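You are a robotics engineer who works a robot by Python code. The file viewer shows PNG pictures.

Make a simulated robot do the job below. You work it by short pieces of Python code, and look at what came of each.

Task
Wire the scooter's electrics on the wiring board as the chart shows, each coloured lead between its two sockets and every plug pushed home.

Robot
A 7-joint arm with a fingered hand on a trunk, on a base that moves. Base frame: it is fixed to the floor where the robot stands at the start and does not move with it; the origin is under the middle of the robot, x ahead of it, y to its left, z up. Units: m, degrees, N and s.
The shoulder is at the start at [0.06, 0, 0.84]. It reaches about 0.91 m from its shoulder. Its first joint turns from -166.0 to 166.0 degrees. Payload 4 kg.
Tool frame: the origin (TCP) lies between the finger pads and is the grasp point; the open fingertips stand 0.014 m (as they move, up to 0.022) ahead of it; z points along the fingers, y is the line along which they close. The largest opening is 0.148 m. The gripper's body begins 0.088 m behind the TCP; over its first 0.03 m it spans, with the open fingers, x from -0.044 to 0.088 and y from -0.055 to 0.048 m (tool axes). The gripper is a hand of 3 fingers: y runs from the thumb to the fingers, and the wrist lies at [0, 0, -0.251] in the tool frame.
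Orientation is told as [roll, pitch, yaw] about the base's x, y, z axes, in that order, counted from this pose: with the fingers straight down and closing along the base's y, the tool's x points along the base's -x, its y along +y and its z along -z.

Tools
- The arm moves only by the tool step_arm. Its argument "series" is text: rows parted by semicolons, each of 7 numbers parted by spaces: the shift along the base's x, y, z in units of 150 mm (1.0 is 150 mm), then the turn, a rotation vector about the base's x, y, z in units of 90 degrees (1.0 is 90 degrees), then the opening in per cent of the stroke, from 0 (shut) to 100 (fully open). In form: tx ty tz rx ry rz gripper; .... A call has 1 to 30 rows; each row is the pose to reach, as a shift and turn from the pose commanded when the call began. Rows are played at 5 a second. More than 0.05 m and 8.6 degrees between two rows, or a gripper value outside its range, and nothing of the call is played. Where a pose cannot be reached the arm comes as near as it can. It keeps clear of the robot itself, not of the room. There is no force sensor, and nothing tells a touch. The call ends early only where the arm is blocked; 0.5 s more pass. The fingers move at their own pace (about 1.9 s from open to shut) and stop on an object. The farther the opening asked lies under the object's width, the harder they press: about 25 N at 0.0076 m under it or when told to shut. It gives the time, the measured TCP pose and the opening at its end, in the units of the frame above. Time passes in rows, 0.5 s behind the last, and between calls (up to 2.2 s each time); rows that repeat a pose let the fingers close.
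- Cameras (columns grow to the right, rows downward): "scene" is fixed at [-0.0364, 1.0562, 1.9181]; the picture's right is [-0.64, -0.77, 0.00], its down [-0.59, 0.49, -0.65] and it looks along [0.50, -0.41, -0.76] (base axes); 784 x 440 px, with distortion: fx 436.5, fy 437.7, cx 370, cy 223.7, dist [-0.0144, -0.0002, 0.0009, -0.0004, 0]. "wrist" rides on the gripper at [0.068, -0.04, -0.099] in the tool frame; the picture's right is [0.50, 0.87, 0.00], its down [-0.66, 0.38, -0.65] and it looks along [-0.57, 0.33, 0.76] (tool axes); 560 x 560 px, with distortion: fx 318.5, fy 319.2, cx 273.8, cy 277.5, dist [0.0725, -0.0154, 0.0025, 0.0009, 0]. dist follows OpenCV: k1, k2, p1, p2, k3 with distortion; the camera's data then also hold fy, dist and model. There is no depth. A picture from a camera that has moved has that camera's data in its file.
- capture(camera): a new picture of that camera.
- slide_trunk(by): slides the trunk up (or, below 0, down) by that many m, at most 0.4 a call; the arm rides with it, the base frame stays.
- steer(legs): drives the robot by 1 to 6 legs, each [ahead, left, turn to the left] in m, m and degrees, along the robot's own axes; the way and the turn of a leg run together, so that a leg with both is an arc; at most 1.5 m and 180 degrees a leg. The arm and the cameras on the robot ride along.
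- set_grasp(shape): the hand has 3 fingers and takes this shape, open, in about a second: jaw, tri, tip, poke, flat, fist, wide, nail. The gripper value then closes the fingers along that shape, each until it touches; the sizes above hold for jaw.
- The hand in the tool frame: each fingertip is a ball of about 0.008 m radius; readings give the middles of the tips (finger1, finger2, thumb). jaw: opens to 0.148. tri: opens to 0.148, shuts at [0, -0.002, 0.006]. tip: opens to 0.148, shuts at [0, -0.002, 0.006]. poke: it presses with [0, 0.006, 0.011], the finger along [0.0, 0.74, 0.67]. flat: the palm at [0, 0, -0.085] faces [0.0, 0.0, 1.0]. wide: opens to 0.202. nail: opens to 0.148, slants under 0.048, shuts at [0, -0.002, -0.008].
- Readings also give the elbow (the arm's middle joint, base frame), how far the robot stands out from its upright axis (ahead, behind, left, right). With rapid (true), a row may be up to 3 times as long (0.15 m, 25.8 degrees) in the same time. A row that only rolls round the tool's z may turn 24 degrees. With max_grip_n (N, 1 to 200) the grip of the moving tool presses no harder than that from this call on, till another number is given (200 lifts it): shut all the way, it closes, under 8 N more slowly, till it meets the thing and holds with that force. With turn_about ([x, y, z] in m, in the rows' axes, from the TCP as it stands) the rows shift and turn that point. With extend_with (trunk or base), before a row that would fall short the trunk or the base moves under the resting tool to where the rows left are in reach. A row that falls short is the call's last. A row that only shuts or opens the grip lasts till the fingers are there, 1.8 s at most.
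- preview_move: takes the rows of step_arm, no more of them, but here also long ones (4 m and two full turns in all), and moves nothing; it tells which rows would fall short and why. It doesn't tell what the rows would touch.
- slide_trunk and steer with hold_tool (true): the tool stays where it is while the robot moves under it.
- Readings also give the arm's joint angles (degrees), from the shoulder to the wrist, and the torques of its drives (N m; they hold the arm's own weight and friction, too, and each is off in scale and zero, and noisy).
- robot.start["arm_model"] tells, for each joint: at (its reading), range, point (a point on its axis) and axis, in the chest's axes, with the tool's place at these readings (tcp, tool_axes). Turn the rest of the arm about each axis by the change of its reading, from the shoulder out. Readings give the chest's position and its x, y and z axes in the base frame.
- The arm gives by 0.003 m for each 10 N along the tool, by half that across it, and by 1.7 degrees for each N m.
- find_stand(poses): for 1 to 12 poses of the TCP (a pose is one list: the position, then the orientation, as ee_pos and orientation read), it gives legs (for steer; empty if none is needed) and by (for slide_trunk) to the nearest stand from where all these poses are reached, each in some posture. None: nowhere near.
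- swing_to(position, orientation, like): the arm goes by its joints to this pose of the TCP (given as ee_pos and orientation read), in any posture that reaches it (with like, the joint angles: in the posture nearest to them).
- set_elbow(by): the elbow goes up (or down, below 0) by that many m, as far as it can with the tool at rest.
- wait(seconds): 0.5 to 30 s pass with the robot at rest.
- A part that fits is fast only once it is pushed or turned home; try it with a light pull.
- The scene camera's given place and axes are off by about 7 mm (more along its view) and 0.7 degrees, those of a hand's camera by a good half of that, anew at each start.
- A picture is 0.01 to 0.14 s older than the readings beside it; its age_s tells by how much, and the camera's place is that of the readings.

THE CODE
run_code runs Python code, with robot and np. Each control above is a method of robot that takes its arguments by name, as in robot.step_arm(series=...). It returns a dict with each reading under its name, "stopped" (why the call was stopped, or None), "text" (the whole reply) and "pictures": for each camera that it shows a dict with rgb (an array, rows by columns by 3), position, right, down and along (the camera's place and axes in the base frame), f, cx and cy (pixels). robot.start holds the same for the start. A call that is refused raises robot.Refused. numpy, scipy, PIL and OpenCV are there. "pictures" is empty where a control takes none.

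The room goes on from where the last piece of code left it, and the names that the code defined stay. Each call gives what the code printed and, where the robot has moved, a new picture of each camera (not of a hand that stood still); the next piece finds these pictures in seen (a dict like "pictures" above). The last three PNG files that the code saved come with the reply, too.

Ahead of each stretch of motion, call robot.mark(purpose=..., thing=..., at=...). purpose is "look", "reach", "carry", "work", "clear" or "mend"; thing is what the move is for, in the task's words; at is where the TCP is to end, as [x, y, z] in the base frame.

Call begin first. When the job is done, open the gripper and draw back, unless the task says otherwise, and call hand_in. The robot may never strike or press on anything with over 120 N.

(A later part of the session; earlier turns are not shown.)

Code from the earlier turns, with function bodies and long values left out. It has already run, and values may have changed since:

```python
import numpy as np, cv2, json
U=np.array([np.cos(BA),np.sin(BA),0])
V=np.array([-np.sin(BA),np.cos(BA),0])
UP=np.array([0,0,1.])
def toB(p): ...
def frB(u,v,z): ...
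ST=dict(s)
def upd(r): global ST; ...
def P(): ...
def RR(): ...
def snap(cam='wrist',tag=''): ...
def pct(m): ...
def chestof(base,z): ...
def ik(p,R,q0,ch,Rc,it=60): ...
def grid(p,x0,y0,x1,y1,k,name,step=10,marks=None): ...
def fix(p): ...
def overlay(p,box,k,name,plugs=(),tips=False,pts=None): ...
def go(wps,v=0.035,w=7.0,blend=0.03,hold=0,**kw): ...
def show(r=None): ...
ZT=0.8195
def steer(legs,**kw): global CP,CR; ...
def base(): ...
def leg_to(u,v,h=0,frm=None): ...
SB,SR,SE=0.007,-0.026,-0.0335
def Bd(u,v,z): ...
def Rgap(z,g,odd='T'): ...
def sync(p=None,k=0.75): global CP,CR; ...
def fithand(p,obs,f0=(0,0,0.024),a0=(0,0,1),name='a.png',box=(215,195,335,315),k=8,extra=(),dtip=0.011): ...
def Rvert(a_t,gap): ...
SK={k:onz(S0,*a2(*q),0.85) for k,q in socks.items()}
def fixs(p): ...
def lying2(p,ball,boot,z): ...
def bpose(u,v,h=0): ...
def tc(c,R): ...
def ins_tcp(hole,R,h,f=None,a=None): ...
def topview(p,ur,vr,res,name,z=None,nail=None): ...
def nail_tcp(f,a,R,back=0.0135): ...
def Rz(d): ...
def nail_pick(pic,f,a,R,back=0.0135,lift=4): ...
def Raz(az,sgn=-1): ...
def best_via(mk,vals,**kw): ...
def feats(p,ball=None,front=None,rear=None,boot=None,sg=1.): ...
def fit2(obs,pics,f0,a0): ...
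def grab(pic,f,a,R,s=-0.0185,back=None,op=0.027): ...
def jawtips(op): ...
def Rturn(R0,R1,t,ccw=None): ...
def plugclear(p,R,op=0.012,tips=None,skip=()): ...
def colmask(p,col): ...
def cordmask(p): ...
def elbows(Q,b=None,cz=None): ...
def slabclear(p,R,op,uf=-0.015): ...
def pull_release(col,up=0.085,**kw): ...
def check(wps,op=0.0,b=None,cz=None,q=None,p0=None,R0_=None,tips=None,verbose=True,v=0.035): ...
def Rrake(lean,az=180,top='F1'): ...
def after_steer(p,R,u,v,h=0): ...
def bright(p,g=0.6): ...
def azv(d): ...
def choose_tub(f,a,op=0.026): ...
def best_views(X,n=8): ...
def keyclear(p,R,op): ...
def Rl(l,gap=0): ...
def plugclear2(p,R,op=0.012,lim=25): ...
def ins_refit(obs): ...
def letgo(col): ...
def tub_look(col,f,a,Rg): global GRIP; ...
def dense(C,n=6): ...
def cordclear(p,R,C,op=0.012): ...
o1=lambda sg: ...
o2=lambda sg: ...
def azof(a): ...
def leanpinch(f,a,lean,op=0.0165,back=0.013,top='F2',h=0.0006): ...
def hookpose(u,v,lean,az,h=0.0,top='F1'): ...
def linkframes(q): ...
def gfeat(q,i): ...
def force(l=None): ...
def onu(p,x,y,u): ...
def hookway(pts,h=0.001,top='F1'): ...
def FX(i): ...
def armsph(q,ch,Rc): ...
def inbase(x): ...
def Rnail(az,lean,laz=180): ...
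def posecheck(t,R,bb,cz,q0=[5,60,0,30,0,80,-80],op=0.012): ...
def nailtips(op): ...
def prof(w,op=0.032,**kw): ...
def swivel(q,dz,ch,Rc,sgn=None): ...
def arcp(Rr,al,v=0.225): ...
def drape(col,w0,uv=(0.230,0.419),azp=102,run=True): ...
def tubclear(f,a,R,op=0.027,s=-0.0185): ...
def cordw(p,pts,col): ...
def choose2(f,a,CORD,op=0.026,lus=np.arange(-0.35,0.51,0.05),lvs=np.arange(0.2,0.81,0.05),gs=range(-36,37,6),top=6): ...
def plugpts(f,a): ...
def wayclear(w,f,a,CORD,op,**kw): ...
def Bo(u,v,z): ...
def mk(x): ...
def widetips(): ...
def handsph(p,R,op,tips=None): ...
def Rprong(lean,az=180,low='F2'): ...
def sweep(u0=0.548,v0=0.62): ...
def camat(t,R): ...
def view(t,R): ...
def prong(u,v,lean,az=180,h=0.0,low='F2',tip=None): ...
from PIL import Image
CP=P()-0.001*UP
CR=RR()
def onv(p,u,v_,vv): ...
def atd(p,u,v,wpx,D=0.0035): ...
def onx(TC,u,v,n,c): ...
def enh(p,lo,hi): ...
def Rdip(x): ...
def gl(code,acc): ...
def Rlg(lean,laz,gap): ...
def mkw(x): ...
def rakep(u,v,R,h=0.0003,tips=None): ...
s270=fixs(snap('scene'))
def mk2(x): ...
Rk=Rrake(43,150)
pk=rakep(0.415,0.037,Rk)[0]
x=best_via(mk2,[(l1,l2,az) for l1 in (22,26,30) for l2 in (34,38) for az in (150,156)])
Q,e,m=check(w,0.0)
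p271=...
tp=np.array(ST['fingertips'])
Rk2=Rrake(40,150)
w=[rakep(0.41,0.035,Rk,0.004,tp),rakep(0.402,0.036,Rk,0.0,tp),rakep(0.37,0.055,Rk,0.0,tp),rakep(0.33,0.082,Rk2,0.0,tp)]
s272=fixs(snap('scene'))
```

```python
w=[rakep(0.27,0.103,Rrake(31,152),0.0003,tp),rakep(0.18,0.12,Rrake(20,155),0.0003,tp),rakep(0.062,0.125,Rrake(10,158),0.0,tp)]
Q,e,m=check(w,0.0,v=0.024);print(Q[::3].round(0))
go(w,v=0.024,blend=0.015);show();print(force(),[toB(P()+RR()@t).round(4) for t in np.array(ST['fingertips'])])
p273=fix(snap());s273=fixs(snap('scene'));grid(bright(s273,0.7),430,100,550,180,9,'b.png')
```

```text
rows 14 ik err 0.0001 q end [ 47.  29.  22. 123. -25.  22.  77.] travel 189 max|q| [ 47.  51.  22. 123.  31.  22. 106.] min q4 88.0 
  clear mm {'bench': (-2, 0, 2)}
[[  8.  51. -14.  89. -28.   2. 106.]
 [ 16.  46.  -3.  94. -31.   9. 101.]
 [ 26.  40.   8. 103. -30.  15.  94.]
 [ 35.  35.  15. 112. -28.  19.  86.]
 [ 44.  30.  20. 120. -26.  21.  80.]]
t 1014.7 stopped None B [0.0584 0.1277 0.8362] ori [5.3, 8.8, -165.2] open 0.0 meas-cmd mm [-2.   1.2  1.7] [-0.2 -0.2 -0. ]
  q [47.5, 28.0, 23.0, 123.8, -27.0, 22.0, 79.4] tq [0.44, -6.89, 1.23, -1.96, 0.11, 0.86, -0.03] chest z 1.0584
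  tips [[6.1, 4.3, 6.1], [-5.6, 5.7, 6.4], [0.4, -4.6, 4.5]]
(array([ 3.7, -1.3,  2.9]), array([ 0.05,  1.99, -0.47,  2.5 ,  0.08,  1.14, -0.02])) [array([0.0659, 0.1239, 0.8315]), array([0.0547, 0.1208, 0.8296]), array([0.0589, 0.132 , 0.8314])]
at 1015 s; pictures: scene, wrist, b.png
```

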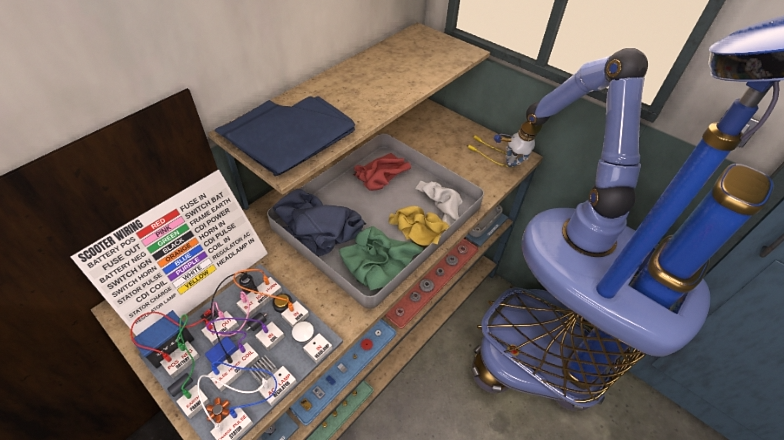

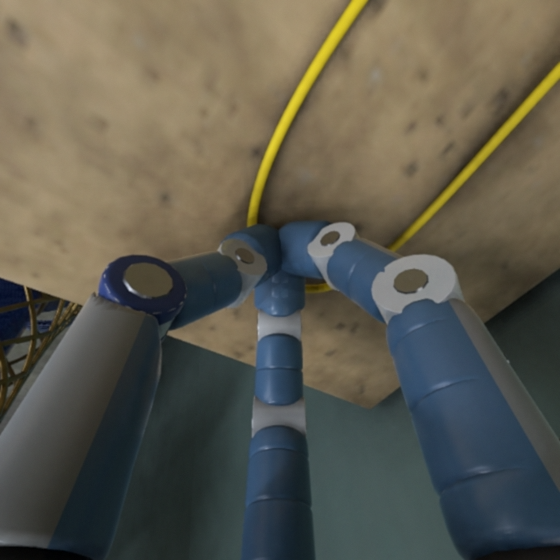

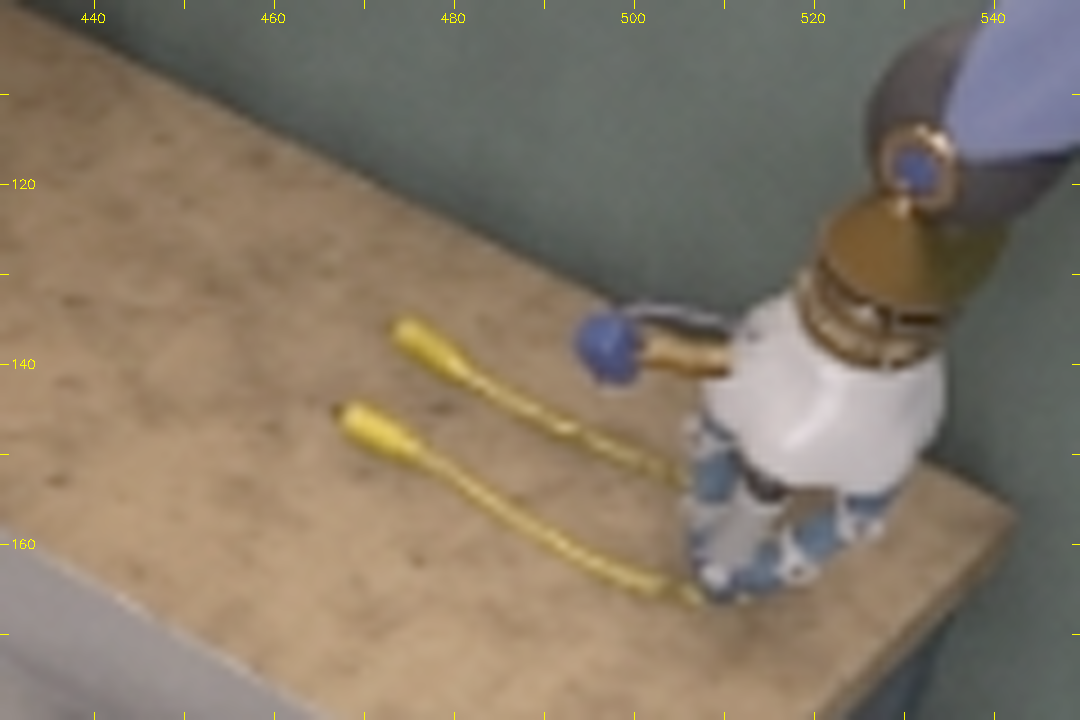

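```python
f,a=lying2(s273,(467.2,145.2),(476,149.4),ZT+0.006);fB,aB=lying2(s273,(472.8,134.6),(481.3,140.8),ZT+0.006)
for f_,a_ in((f,a),(fB,aB)): print(toB(f_).round(4),np.degrees(np.arctan2(a_@V,a_@U)).round(1))
azp=np.degrees(np.arctan2(a@V,a@U));Rn=Raz(azp,+1);c=nail_tcp(f,a,Rn)
topview(s273,(0.02,0.36),(-0.02,0.25),0.0004,'b.png',nail=[(c,Rn,0.032)])
w0=[(CP+0.02*UP+0.003*U,None,None),(frB(0.10,0.128,0.885),Rturn(CR,Rn,0.3),None)]
w=[(c+0.05*UP-0.03*U,Rn,pct(0.032)),(c+0.03*UP,Rn,None)]
Q,e,m=check(w0+w,0.032,tips=nailtips(0.032))
```

```text
length 0.0395 (0.0405)
length 0.0477 (0.0405)
[0.2344 0.1488 0.8255] 4.2
[0.2528 0.0814 0.8255] -10.8
rows 8 ik err 0.0 q end [ 34.  51.  25.  75. -23.  58.  82.] travel 148 max|q| [ 50.  51.  28. 124.  27.  58.  82.] min q4 75.0 
  clear mm {'shelf': (29, 7, 3), 'bench': (20, 0, 2)}
at 1015 s; pictures: b.png
```

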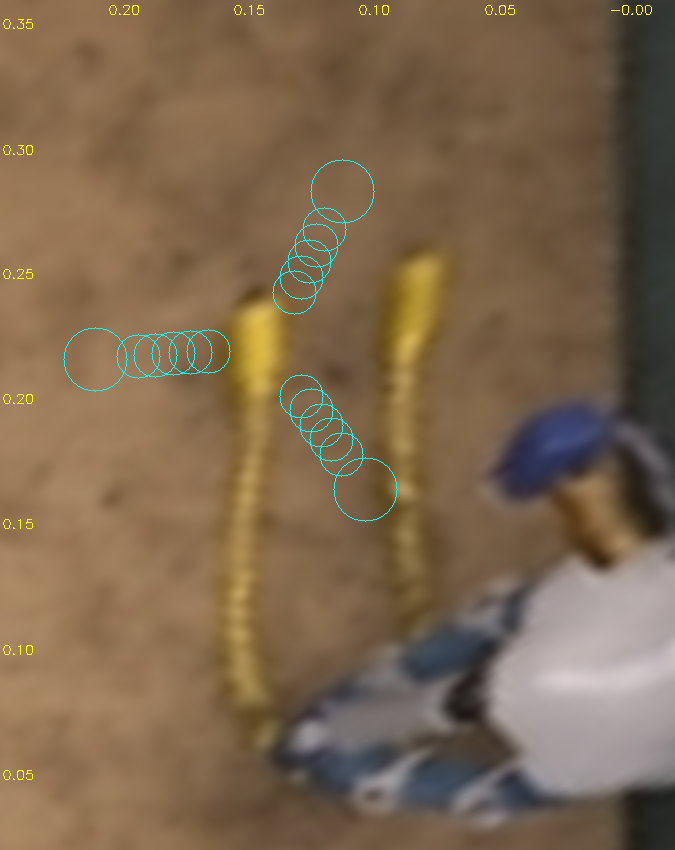

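```python
a=Rz(-2)@a;a=Bd(1,0,0);Rn=Raz(0,+1);c=nail_tcp(f,a,Rn)
robot.mark(purpose='reach',thing='yellow lead plug',at=list(map(float,c)))
go([(CP+0.02*UP+0.004*U,None,None),(frB(0.11,0.132,0.89),Rturn(CR,Rn,0.4),None)],v=0.025,blend=0.01)
upd(robot.set_grasp(shape='nail'));GRIP=100.
go([(c+0.052*UP-0.035*U,Rn,pct(0.032)),(c+0.03*UP,Rn,None)],v=0.018,hold=2);show()
p274=fix(snap());overlay(bright(p274,0.8),(200,150,360,330),6,'a.png',plugs=[(f,a)],tips=True)
```

```text
t 1019.9 stopped None B [0.2194 0.1467 0.8497] ori [0.2, 0.2, -173.6] open 0.0329 meas-cmd mm [-1.8  2.7 -0.1] [-0.2 -0.2 -0. ]
  q [32.0, 50.3, 23.2, 77.1, -21.4, 56.6, 86.2] tq [0.46, -13.43, 3.11, -5.95, 0.07, -0.11, 0.0] chest z 1.0589
  tips [[20.8, 12.4, -8.5], [-20.2, 11.6, -8.0], [-0.2, -26.6, -8.2]]
at 1020 s; pictures: scene, wrist, a.png
```

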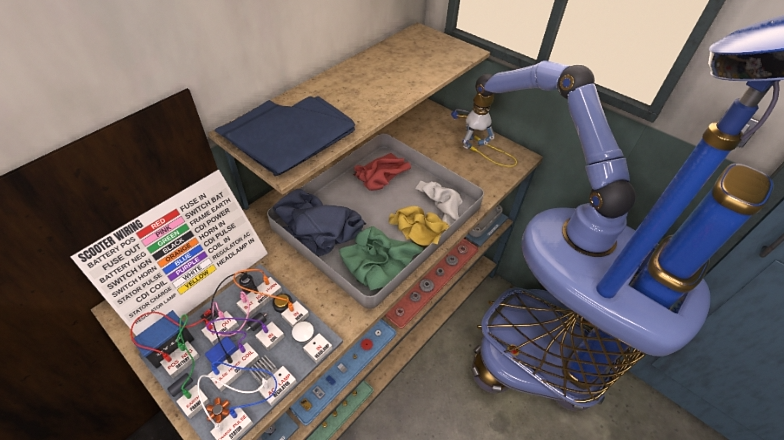

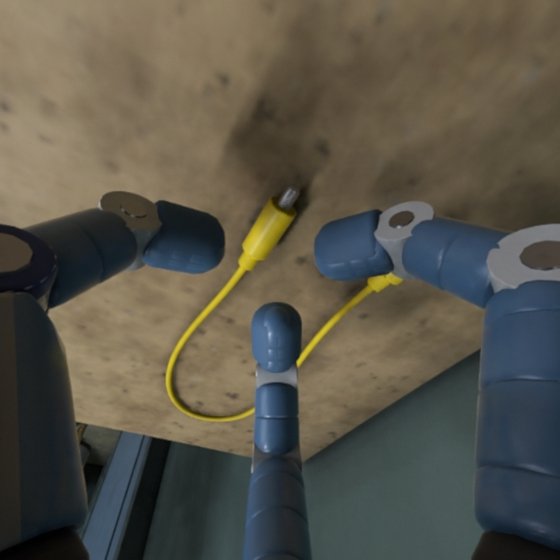

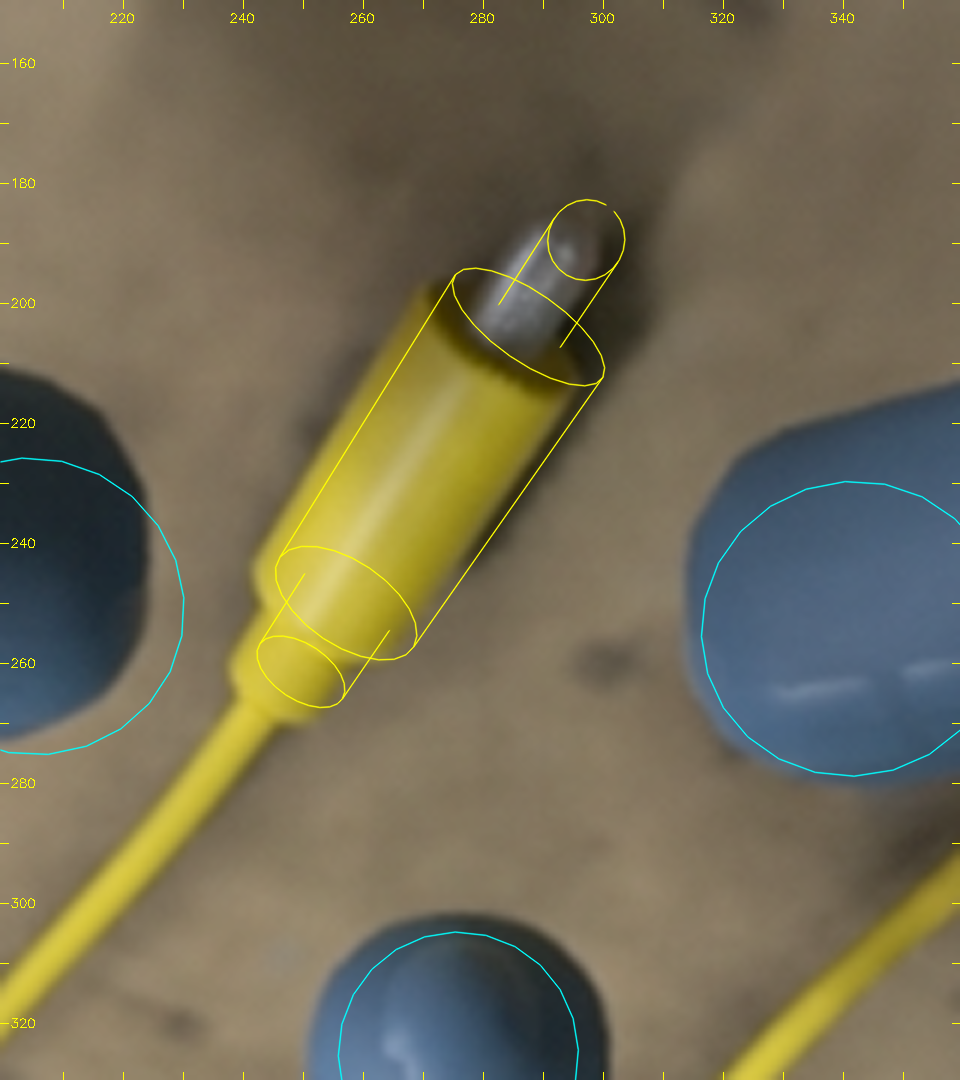

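```python
f,a=lying2(p274,(292.3,192.5),(246.3,264.3),ZT+0.006);azp=np.degrees(np.arctan2(a@V,a@U));print(toB(f).round(4),azp)
Rn=Raz(azp,+1)
nail_pick(p274,f+0.0012*U,a,Rn)
p275=fix(snap());overlay(bright(p275,0.8),(200,170,360,350),6,'a.png',tips=True)
```

```text
length 0.0408 (0.0405)
[0.2322 0.1497 0.8255] 0.5754274500321475
down [0.2198 0.1452 0.8202] want [0.2199 0.1445 0.8198]
t 1022.9 stopped None B [0.2199 0.1452 0.8203] ori [-0.1, -0.2, -173.0] open 0.0145 meas-cmd mm [-0.7  3.3  0.4] [-0.2  0.1  0.1]
  q [31.8, 53.1, 22.3, 77.0, -21.8, 54.2, 85.5] tq [0.27, -13.33, 3.05, -5.83, 0.09, -0.03, -0.03] chest z 1.0589
  tips [[10.4, 6.7, -8.8], [-10.5, 6.6, -9.6], [1.2, -16.8, -8.3]]
t 1024.2 stopped None B [0.2208 0.1435 0.8528] ori [-0.1, -0.2, -173.0] open 0.0141 meas-cmd mm [0.4 1.7 0.9] [-0.2  0.1  0.1]
  q [32.1, 50.2, 22.7, 76.3, -20.4, 57.6, 84.5] tq [-0.02, -12.69, 2.99, -6.34, 0.03, 0.09, 0.04] chest z 1.0589
  tips [[10.0, 6.1, -9.3], [-11.2, 6.3, -9.3], [1.2, -16.8, -8.3]]
at 1024 s; pictures: scene, wrist, a.png
```

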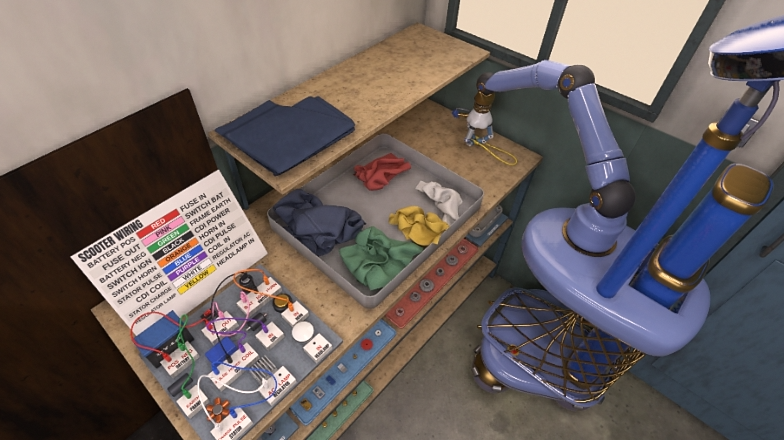

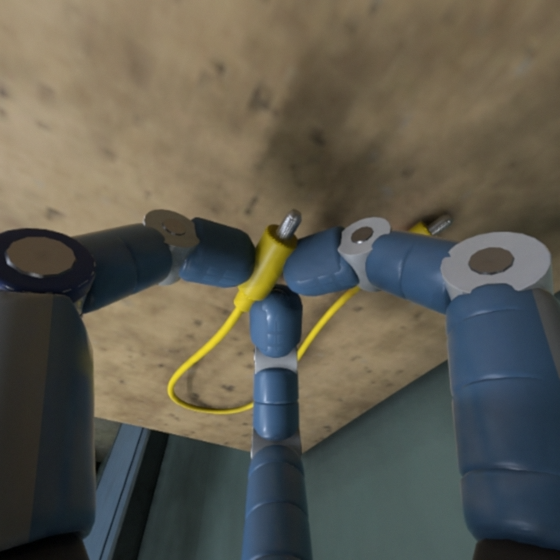

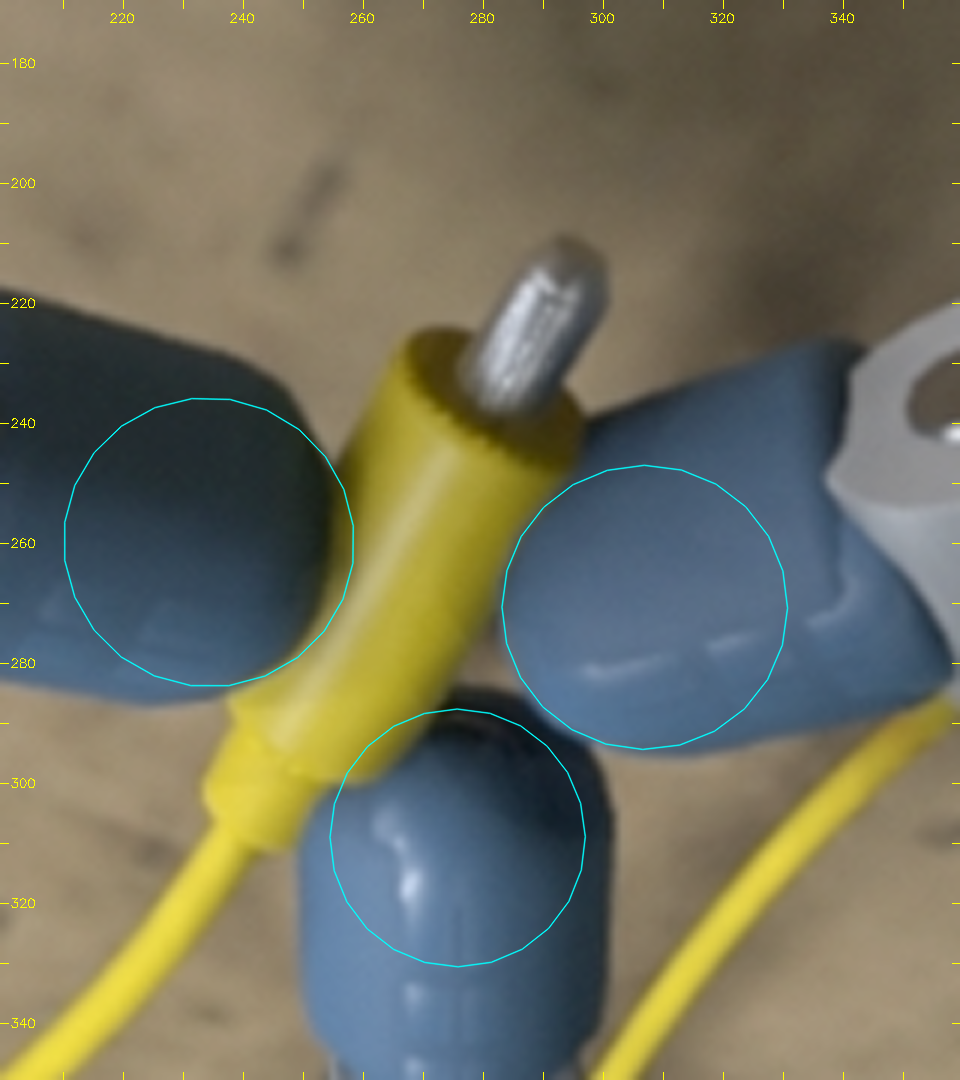

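```python
sync(p275)
w0=[(frB(0.218,0.20,0.895),Rnail(28,4),None),(frB(0.224,0.31,0.922),Rnail(70,6),None,-8)]
drape('yellow',w0,uv=(0.234,0.42))
p276=fix(snap());s276=fixs(snap('scene'));grid(bright(s276,0.8),400,110,540,210,8,'b.png')
```

```text
rows 18 ik err 0.0002 q end [ 17.  49.  45.  82. -40.  60.  25.] travel 166 max|q| [33. 50. 46. 88. 40. 61. 84.] min q4 76.0 
  clear mm {'shelf': (25, 16, 3), 'tubR': (28, 17, 1), 'bench': (33, 0, 1)}
t 1028.3 stopped None B [0.2329 0.4205 0.8917] ori [5.1, -0.8, -71.7] open 0.0141 meas-cmd mm [-1.1  0.3 -1.8] [ 0.3 -0.1 -0.1]
  q [17.6, 49.5, 46.1, 82.7, -40.9, 59.7, 25.6] tq [0.55, -12.26, 6.06, -5.27, 0.05, -0.21, 0.01] chest z 1.0587
  tips [[10.0, 6.1, -9.3], [-11.2, 6.3, -9.3], [1.2, -16.8, -8.3]]
at 1028 s; pictures: scene, wrist, b.png
```

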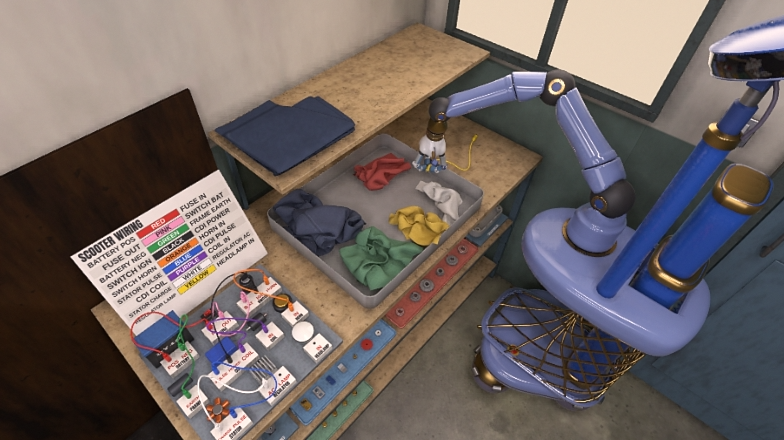

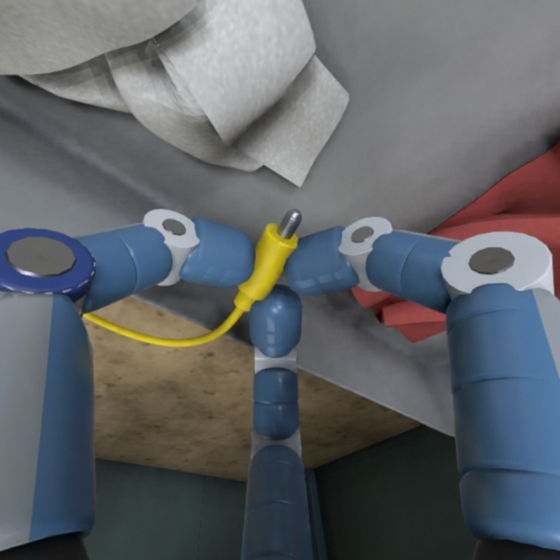

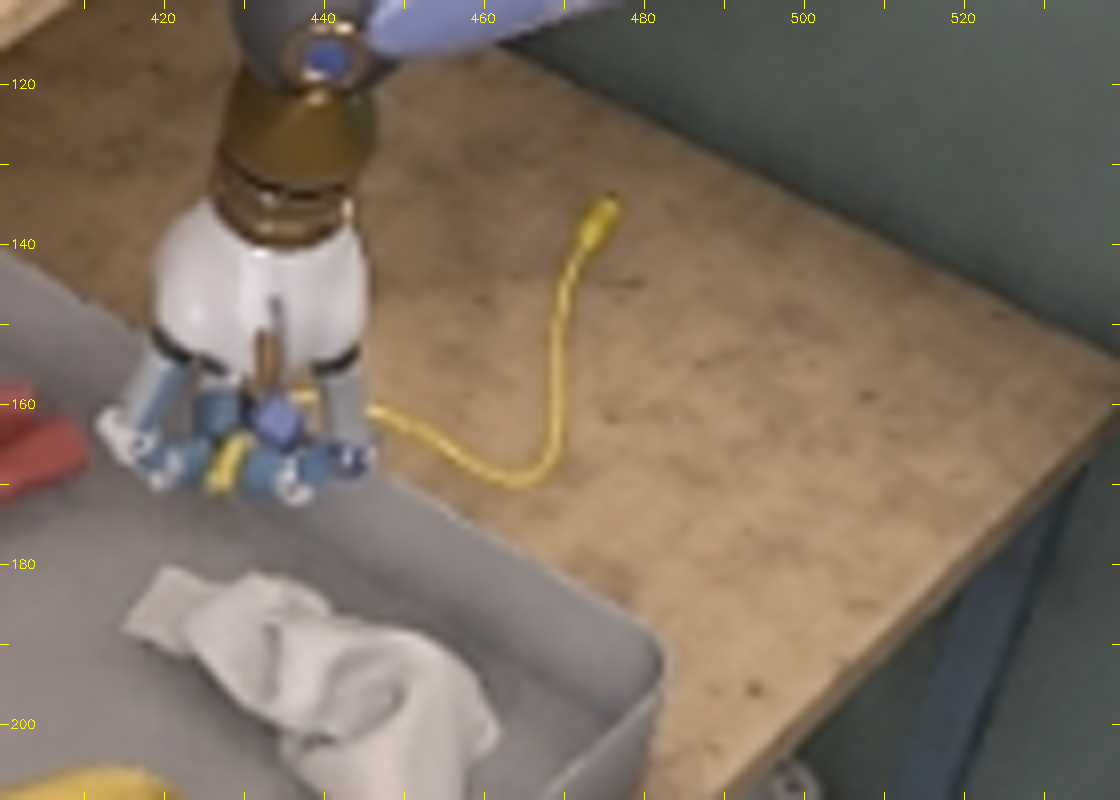

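```python
p277,s277=letgo('yellow')
```

```text
t 1031.3 stopped None B [0.2162 0.4316 0.9446] ori [5.1, -0.7, -71.7] open 0.0381 meas-cmd mm [-1.2  3.5 -0.4] [ 0.4 -0.1 -0.1]
  q [18.5, 43.3, 48.6, 84.0, -36.8, 63.7, 25.2] tq [0.14, -10.65, 5.36, -6.09, 0.04, 0.03, -0.05] chest z 1.0587
  tips [[24.4, 13.9, -8.3], [-23.4, 13.2, -7.9], [-0.2, -27.9, -7.7]]
at 1031 s; pictures: scene, wrist, b.png, a.png
```

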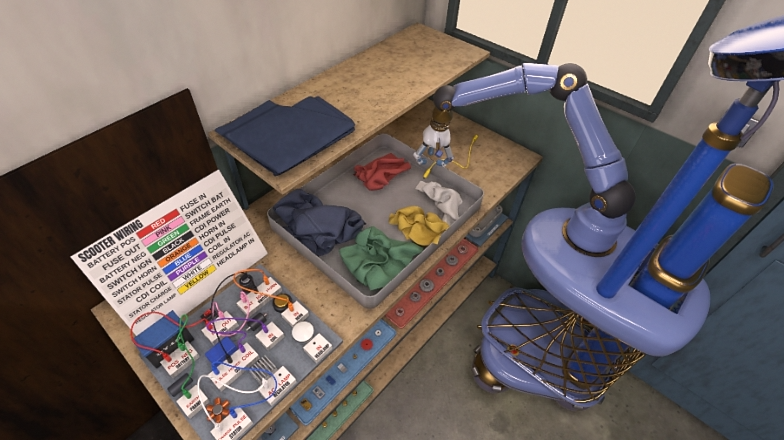

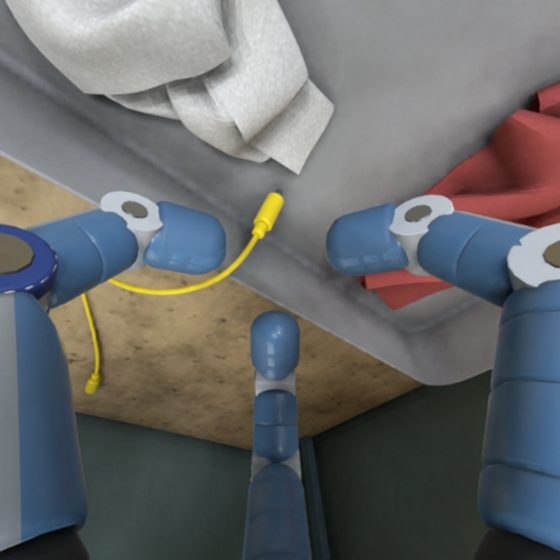

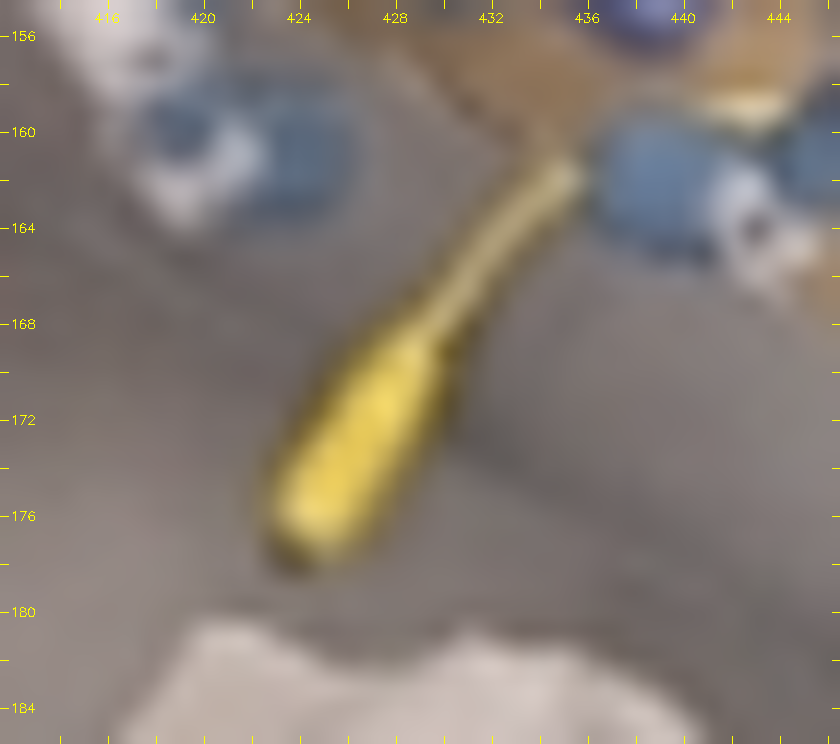

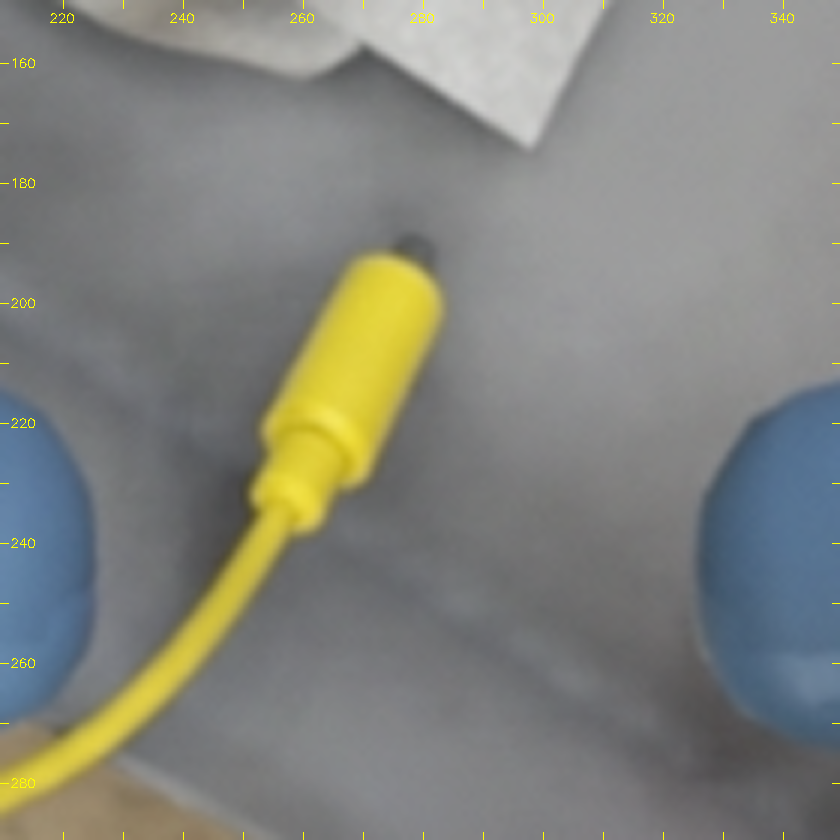

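```python
def o277(k=1.): return feats(p277,ball=(278.3,192),front=(275.2,198.6),rear=(262.3,223.7),boot=(257.5,233),sg=k)
def os277(k=0.7): return feats(s277,ball=(423.6,177.5),front=(424.6,175.8),rear=(427.6,171),boot=(428.7,169.4),sg=k)
f,a=fit2(o277()+os277(),[p277],frB(0.245,0.41,0.835),Bd(0.2,0.4,-0.88))
print('ball',toB(f+0.007*a),'boot',toB(f-0.0335*a),'rim',toB(onv(p277,226,273,0.372)).round(4))
overlay(bright(p277,0.8),(220,175,310,285),8,'a.png',plugs=[(f,a)])
Rg=choose_tub(f,a)
```

```text
widths [17.5 17.8 18.1 18.4 18.5]
res [ 0.2  0.1 -0.  -0.1 -0.3  0.6  0.4 -0.7 -0.5  0.1 -0.5  0.3  0.  -0.9 -0.1 -0.9  0.3  0.1  0.1  0.  -0.2  0.1 -0.3 -0.  -0.3  0.2] sd mm [1.1 0.9 2.2] deg [1.5 1.4]
front [0.2457 0.411  0.8359] axis [ 0.1697  0.4028 -0.8994] grasp pt [0.2425 0.4034 0.853 ]
ball [0.2469 0.4139 0.8296] boot [0.24   0.3975 0.866 ] rim [0.2347 0.372  0.8859]
lu,lv,gap,rim,shelf,cord,theta [ 0.2  0.2 -3.   3.7 54.   9.9 34.9]
at 1031 s; pictures: a.png
```

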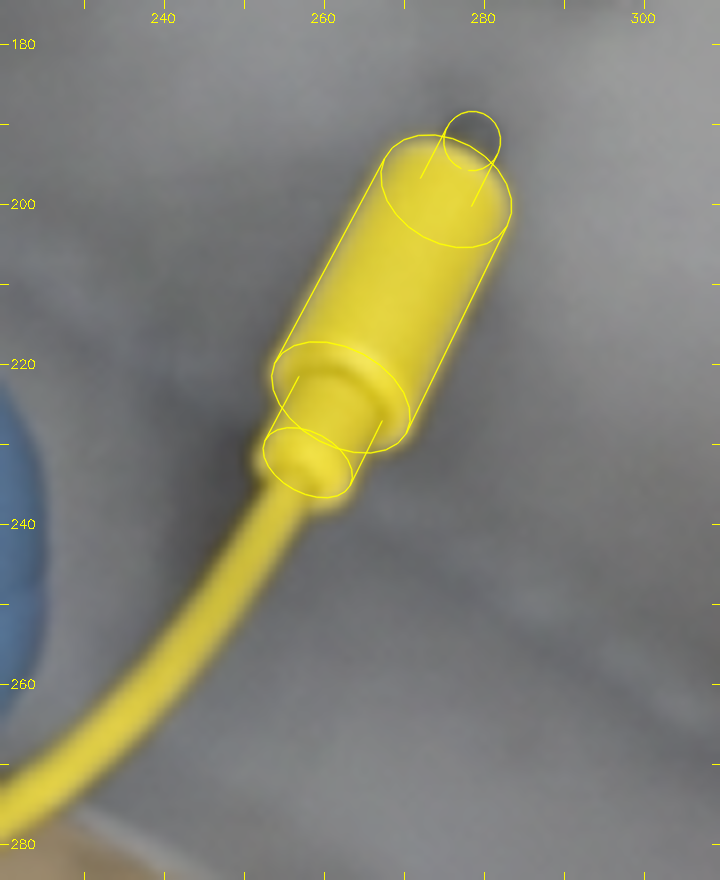

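```python
Rg=Rgap(Bd(0.22,-0.23,-1),Rz(-2)@-V);print(tubclear(f,a,Rg))
p278=tub_look('yellow',f,a,Rg)
```

```text
[ 4.2 59.  10.  36.5]
rows 19 ik err 0.0002 q end [ -4.  44.  16.  88. -37.  47. 135.] travel 208 max|q| [ 19.  44.  49.  89.  37.  64. 135.] min q4 84.0 
  clear mm {'shelf': (41, 0, 3), 'tubR': (3, 18, 1), 'bench': (20, 18, 2)}
t 1036.4 stopped None B [0.2269 0.4205 0.9038] ori [12.3, 12.9, -175.8] open 0.0354 meas-cmd mm [-2.6  1.3 -0.5] [-0.1 -0.1 -0.2]
  q [-5.7, 38.6, 17.2, 88.4, -34.8, 52.0, 134.3] tq [0.06, -11.71, 1.75, -6.52, -0.15, 0.05, 0.0] chest z 1.0582
  tips [[22.1, 12.8, 6.4], [-21.7, 13.2, 5.7], [-0.5, -25.2, 5.8]]
at 1036 s; pictures: scene, wrist, a.png
```

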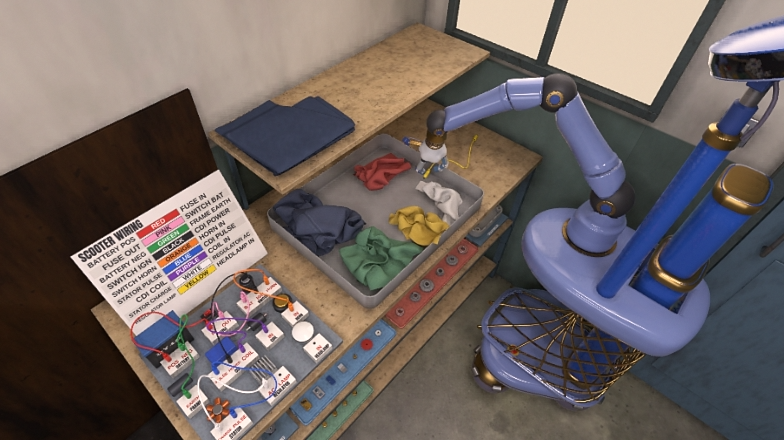

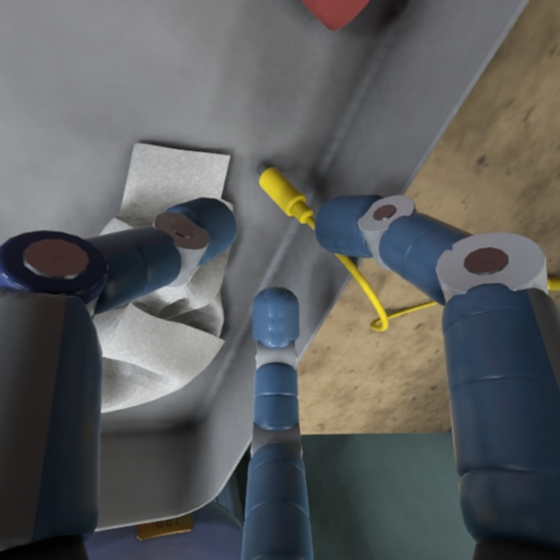

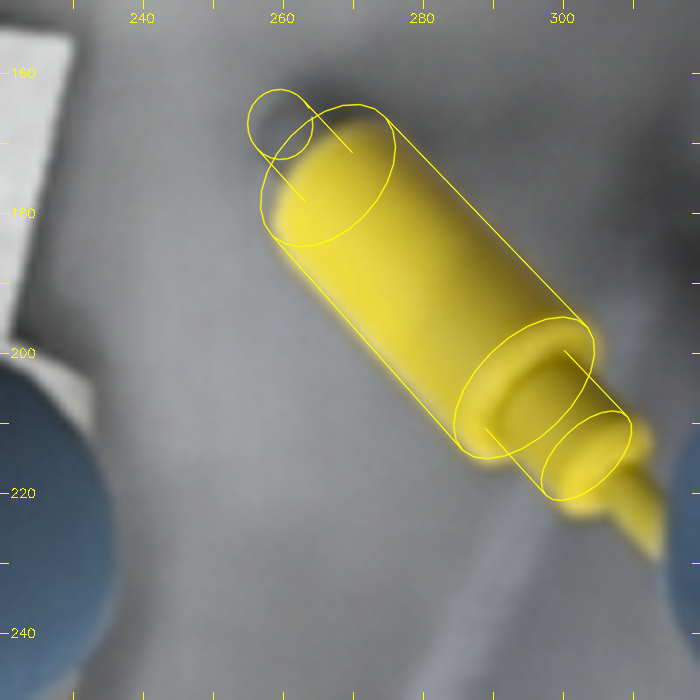

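```python
ob278=feats(p278,ball=(261,169.2),front=(268.2,176.3),rear=(295.3,205.5),boot=(305.5,216.3))
f,a=fit2(ob278+o277(2.0)+os277(1.2),[p278],f,a)
be=toB(f-0.0335*a);CORD=np.array([be,(be+[0.2335,0.372,0.889])/2+[0,0.002,0.003],(0.2335,0.372,0.889),(0.226,0.35,0.89)])
cg=tc(f-0.0185*a,Rg);back=0.02*UP+0.009*V-0.004*U;cl=tubclear(f,a,Rg);wc=wayclear([(cg+back,Rg,None),(cg,Rg,None)],f,a,CORD,0.027);print(cl,wc)
if cl[0]>1.5 and wc[1]>3:
    p279=grab(p278,f,a,Rg,back=back,op=0.027)
    p280=fix(snap());overlay(bright(p280,0.8),(215,195,335,315),7,'a.png',tips=True)
```

```text
widths [21.1 21.1 24.1 24.3 24.4]
res [-0.3 -0.3 -0.5  0.   0.4  0.7 -0.9 -0.6 -0.6  0.4 -0.5  0.2 -0.6  0.7 -0.2  0.2 -0.  -0.  -0.1  0.1  0.2 -0.6  0.1 -0.7  0.  -0.2  0.1 -0.   0.5 -0. ] sd mm [0.3 0.5 0.9] deg [0.8 1.3]
front [0.2452 0.4102 0.8362] axis [ 0.1603  0.3979 -0.9033] grasp pt [0.2422 0.4026 0.8534]
[ 3.5 59.1  9.9 36.2] [3.5 6.9 2.5]
centre error (tool mm) [ 0.2  0.1 -1.2]
t 1039.6 stopped None B [0.2404 0.4037 0.8577] ori [12.3, 12.8, -175.2] open 0.0137 meas-cmd mm [-2.2  0.6 -1.1] [-0.2 -0.   0.1]
  q [-4.1, 44.0, 16.5, 88.0, -38.2, 47.2, 135.2] tq [0.3, -12.52, 1.91, -6.04, -0.14, -0.05, -0.01] chest z 1.059
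  tips [[10.0, 4.1, 4.7], [-10.5, 6.3, 4.4], [-0.1, -13.8, 5.2]]
at 1040 s; pictures: scene, wrist, b.png, a.png
```

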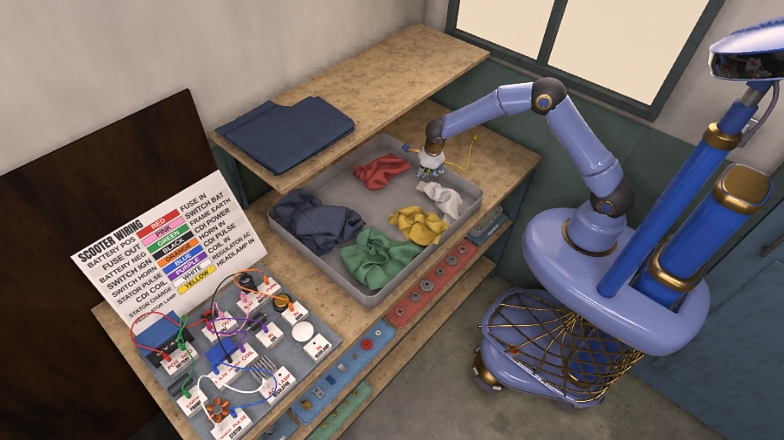

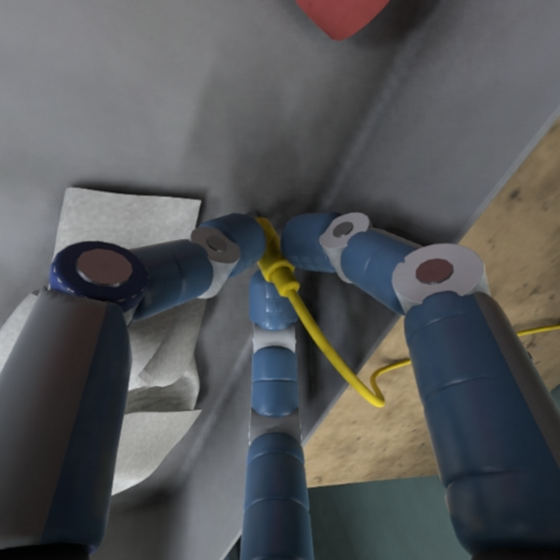

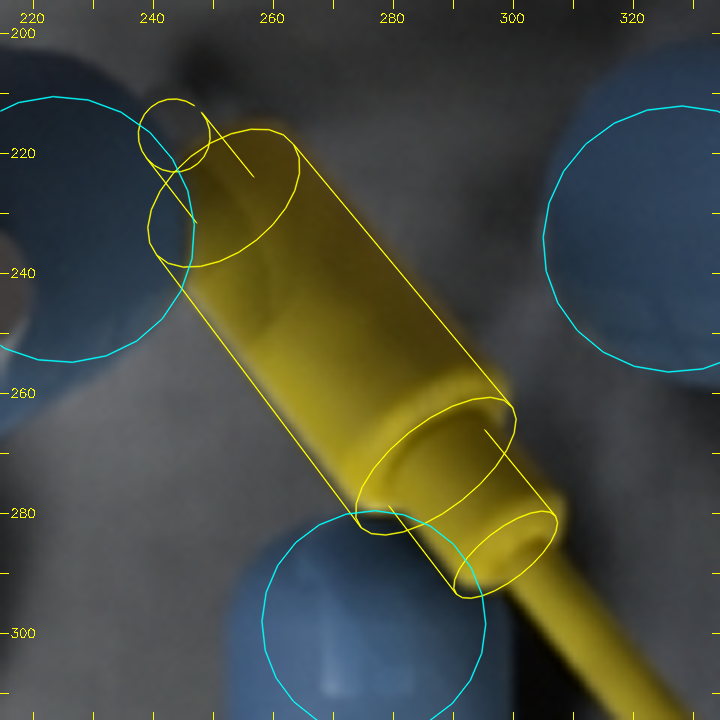

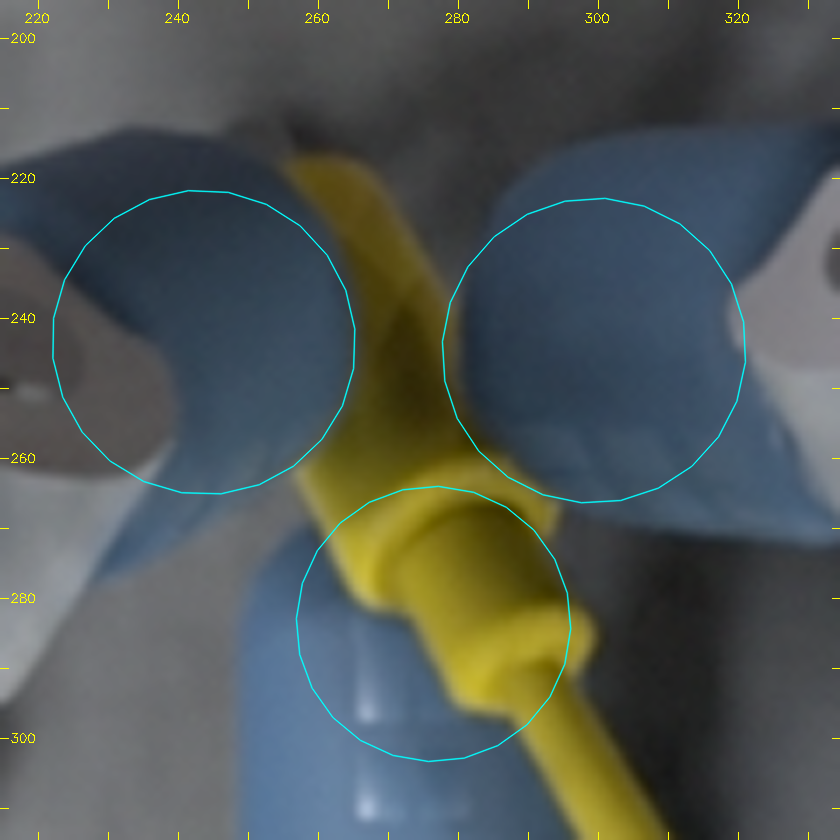

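```python
sync(p280);Rt=Rgap(Bd(.2,-.3,-1),-V)
w=[(CP+0.052*UP+0.008*V-0.014*U,None,None),(frB(0.2,0.375,0.955),Rturn(CR,Rt,0.3),None),(frB(0.18,0.30,1.03),Rturn(CR,Rt,0.6),None),(frB(0.165,0.205,1.15),Rt,None),(frB(0.145,0.175,1.245),Rt,None),(frB(0.01,0.26,1.27),Rt,None)]
Q,e,m=check(w,0.011)
if e<0.002 and m['shelf'][0]>0.015:
    robot.mark(purpose='carry',thing='yellow lead to HEADLAMP IN socket',at=list(map(float,SK['LAMP_IN']+0.03*UP)))
    go(w,v=0.032,blend=0.025);show()
    p281=fix(snap());overlay(p281,(215,195,335,315),7,'a.png',tips=True)
```

```text
rows 21 ik err 0.0001 q end [ 24. -12.  20.  88. -12.  91.  87.] travel 272 max|q| [ 25.  44.  21.  96.  38.  91. 135.] min q4 69.0 
  clear mm {'shelf': (29, 7, 3), 'tubR': (8, 0, 1), 'bench': (30, 0, 2)}
t 1044.8 stopped None B [0.0107 0.2624 1.2696] ori [16.4, 11.4, -173.6] open 0.0144 meas-cmd mm [ 0.4  2.5 -0.4] [ 0.  -0.1 -0. ]
  q [19.3, -11.3, 17.4, 87.4, -12.8, 91.8, 88.8] tq [0.69, -3.19, -0.64, -7.28, -0.13, -0.19, 0.0] chest z 1.0586
  tips [[9.9, 5.7, 5.7], [-10.5, 6.3, 4.4], [-0.1, -12.6, 4.6]]
at 1045 s; pictures: scene, wrist, a.png
```

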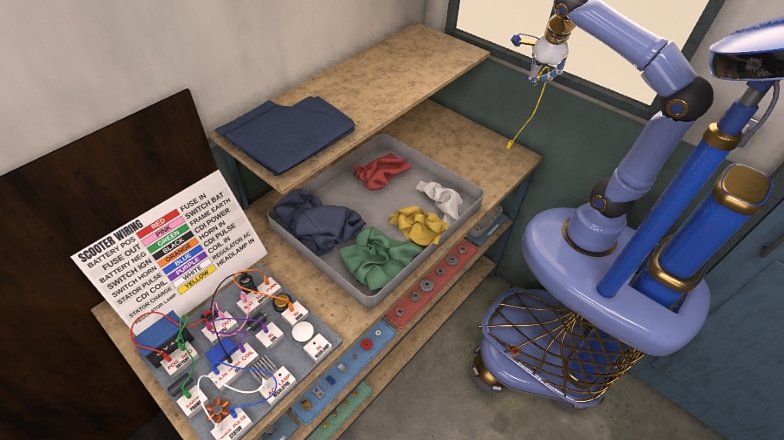

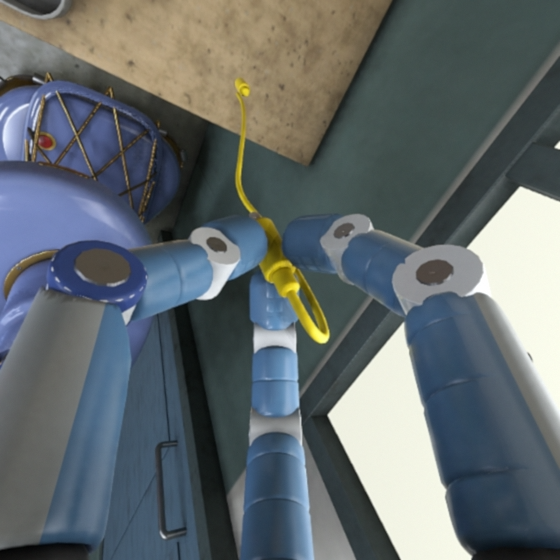

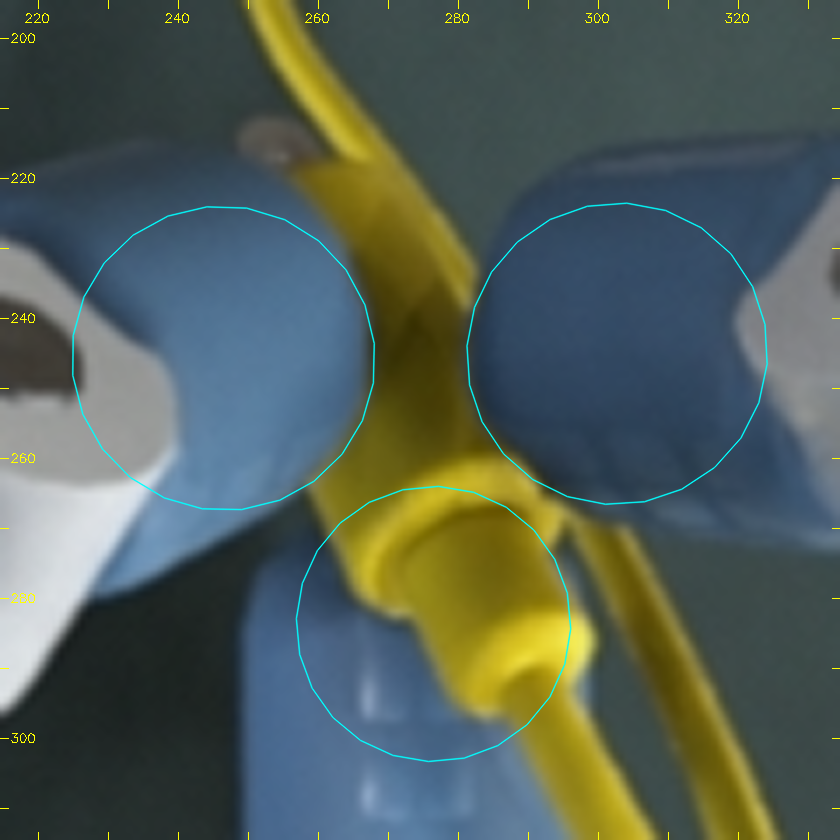

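```python
pa=fix(snap());sa=fixs(snap('scene'))
Image.fromarray(np.hstack([grid(pa,120,20,320,220,3,None),grid(bright(sa,0.8),490,110,565,185,8,None)])).save('b.png')
fh,ah=fithand(p281,[(SB,254.3,217,1),(0.,261,228,2),(SR,280,271.3,1),(SE,289,289.3,1),('w',SR,31.5,1.5)],(0,0,0.024),(0,-0.4,0.9),dtip=0.012,name=None)
k='LAMP_IN'
for b in [(-0.52,1.21),(-0.52,1.17)]:
  ch,Rc=chestof(bpose(*b),1.059)
  for gap in (-160,-150,-138):
    R=Rvert(ah,gap);t=ins_tcp(SK[k],R,-0.0095,fh,ah);q,e,pts=ik(t,R,[5,45,15,70,-20,80,140],ch,Rc,it=100)
    print(b,gap,'cam',toB(t+R@np.array([0.068,-0.04,-0.1])).round(3),plugclear2(t,R,0.028,45),q.round(0),round(e,4))
  for gap in (-38,-30):
    R=Rvert(ah,gap);t=ins_tcp(SK['REG_LAMP'],R,-0.0095,fh,ah);q,e,pts=ik(t,R,[5,35,15,100,-20,40,50],ch,Rc,it=100)
    print(b,'  reg',gap,'cam',toB(t+R@np.array([0.068,-0.04,-0.1])).round(3),plugclear2(t,R,0.026),q.round(0),round(e,4))
```

```text
res [ 0.2 -0.1 -0.7 -0.3  1.1  1.4 -0.7 -1.3  0.5  0.3 -0.1 -0.2 -0.3] sd mm [0.4 0.3 0.6] deg [1.1 0.7]
f [-0.6 -7.5 22.4] a [-0.006 -0.381  0.925] theta 22.4 tips along [-20.6 -21.9 -14.5] dist [11.9 11.6 11.5]
(-0.52, 1.21) -160 cam [0.138 1.08  0.961] {'HORN_IN': (54, 41)} [  9.  54.   7.  64. -15.  84. 160.] 0.0001
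(-0.52, 1.21) -150 cam [0.143 1.098 0.961] {'HORN_IN': (51, 38)} [  8.  52.   8.  67. -19.  81. 154.] 0.0
(-0.52, 1.21) -138 cam [0.145 1.119 0.961] {'HORN_IN': (54, 42)} [  8.  50.   9.  72. -23.  77. 146.] 0.0
(-0.52, 1.21)   reg -38 cam [0.022 1.334 0.961] {'REG_AC': (17, 16)} [-12.  29.  -1. 111. -34.  30.  77.] 0.0
(-0.52, 1.21)   reg -30 cam [0.009 1.33  0.961] {'REG_AC': (14, 11)} [ -8.  28.   2. 113. -35.  26.  69.] 0.0001
(-0.52, 1.17) -160 cam [0.138 1.08  0.961] {'HORN_IN': (54, 41)} [  6.  53.   8.  65. -14.  84. 164.] 0.0
(-0.52, 1.17) -150 cam [0.143 1.098 0.961] {'HORN_IN': (51, 38)} [  5.  52.   9.  68. -18.  81. 157.] 0.0
(-0.52, 1.17) -138 cam [0.145 1.119 0.961] {'HORN_IN': (54, 42)} [  4.  50.  10.  72. -22.  78. 150.] 0.0001
(-0.52, 1.17)   reg -38 cam [0.022 1.334 0.961] {'REG_AC': (17, 16)} [-16.  30.  -0. 109. -34.  32.  82.] 0.0001
(-0.52, 1.17)   reg -30 cam [0.009 1.33  0.961] {'REG_AC': (14, 11)} [-14.  29.   2. 111. -35.  29.  74.] 0.0
at 1047 s; pictures: b.png
```

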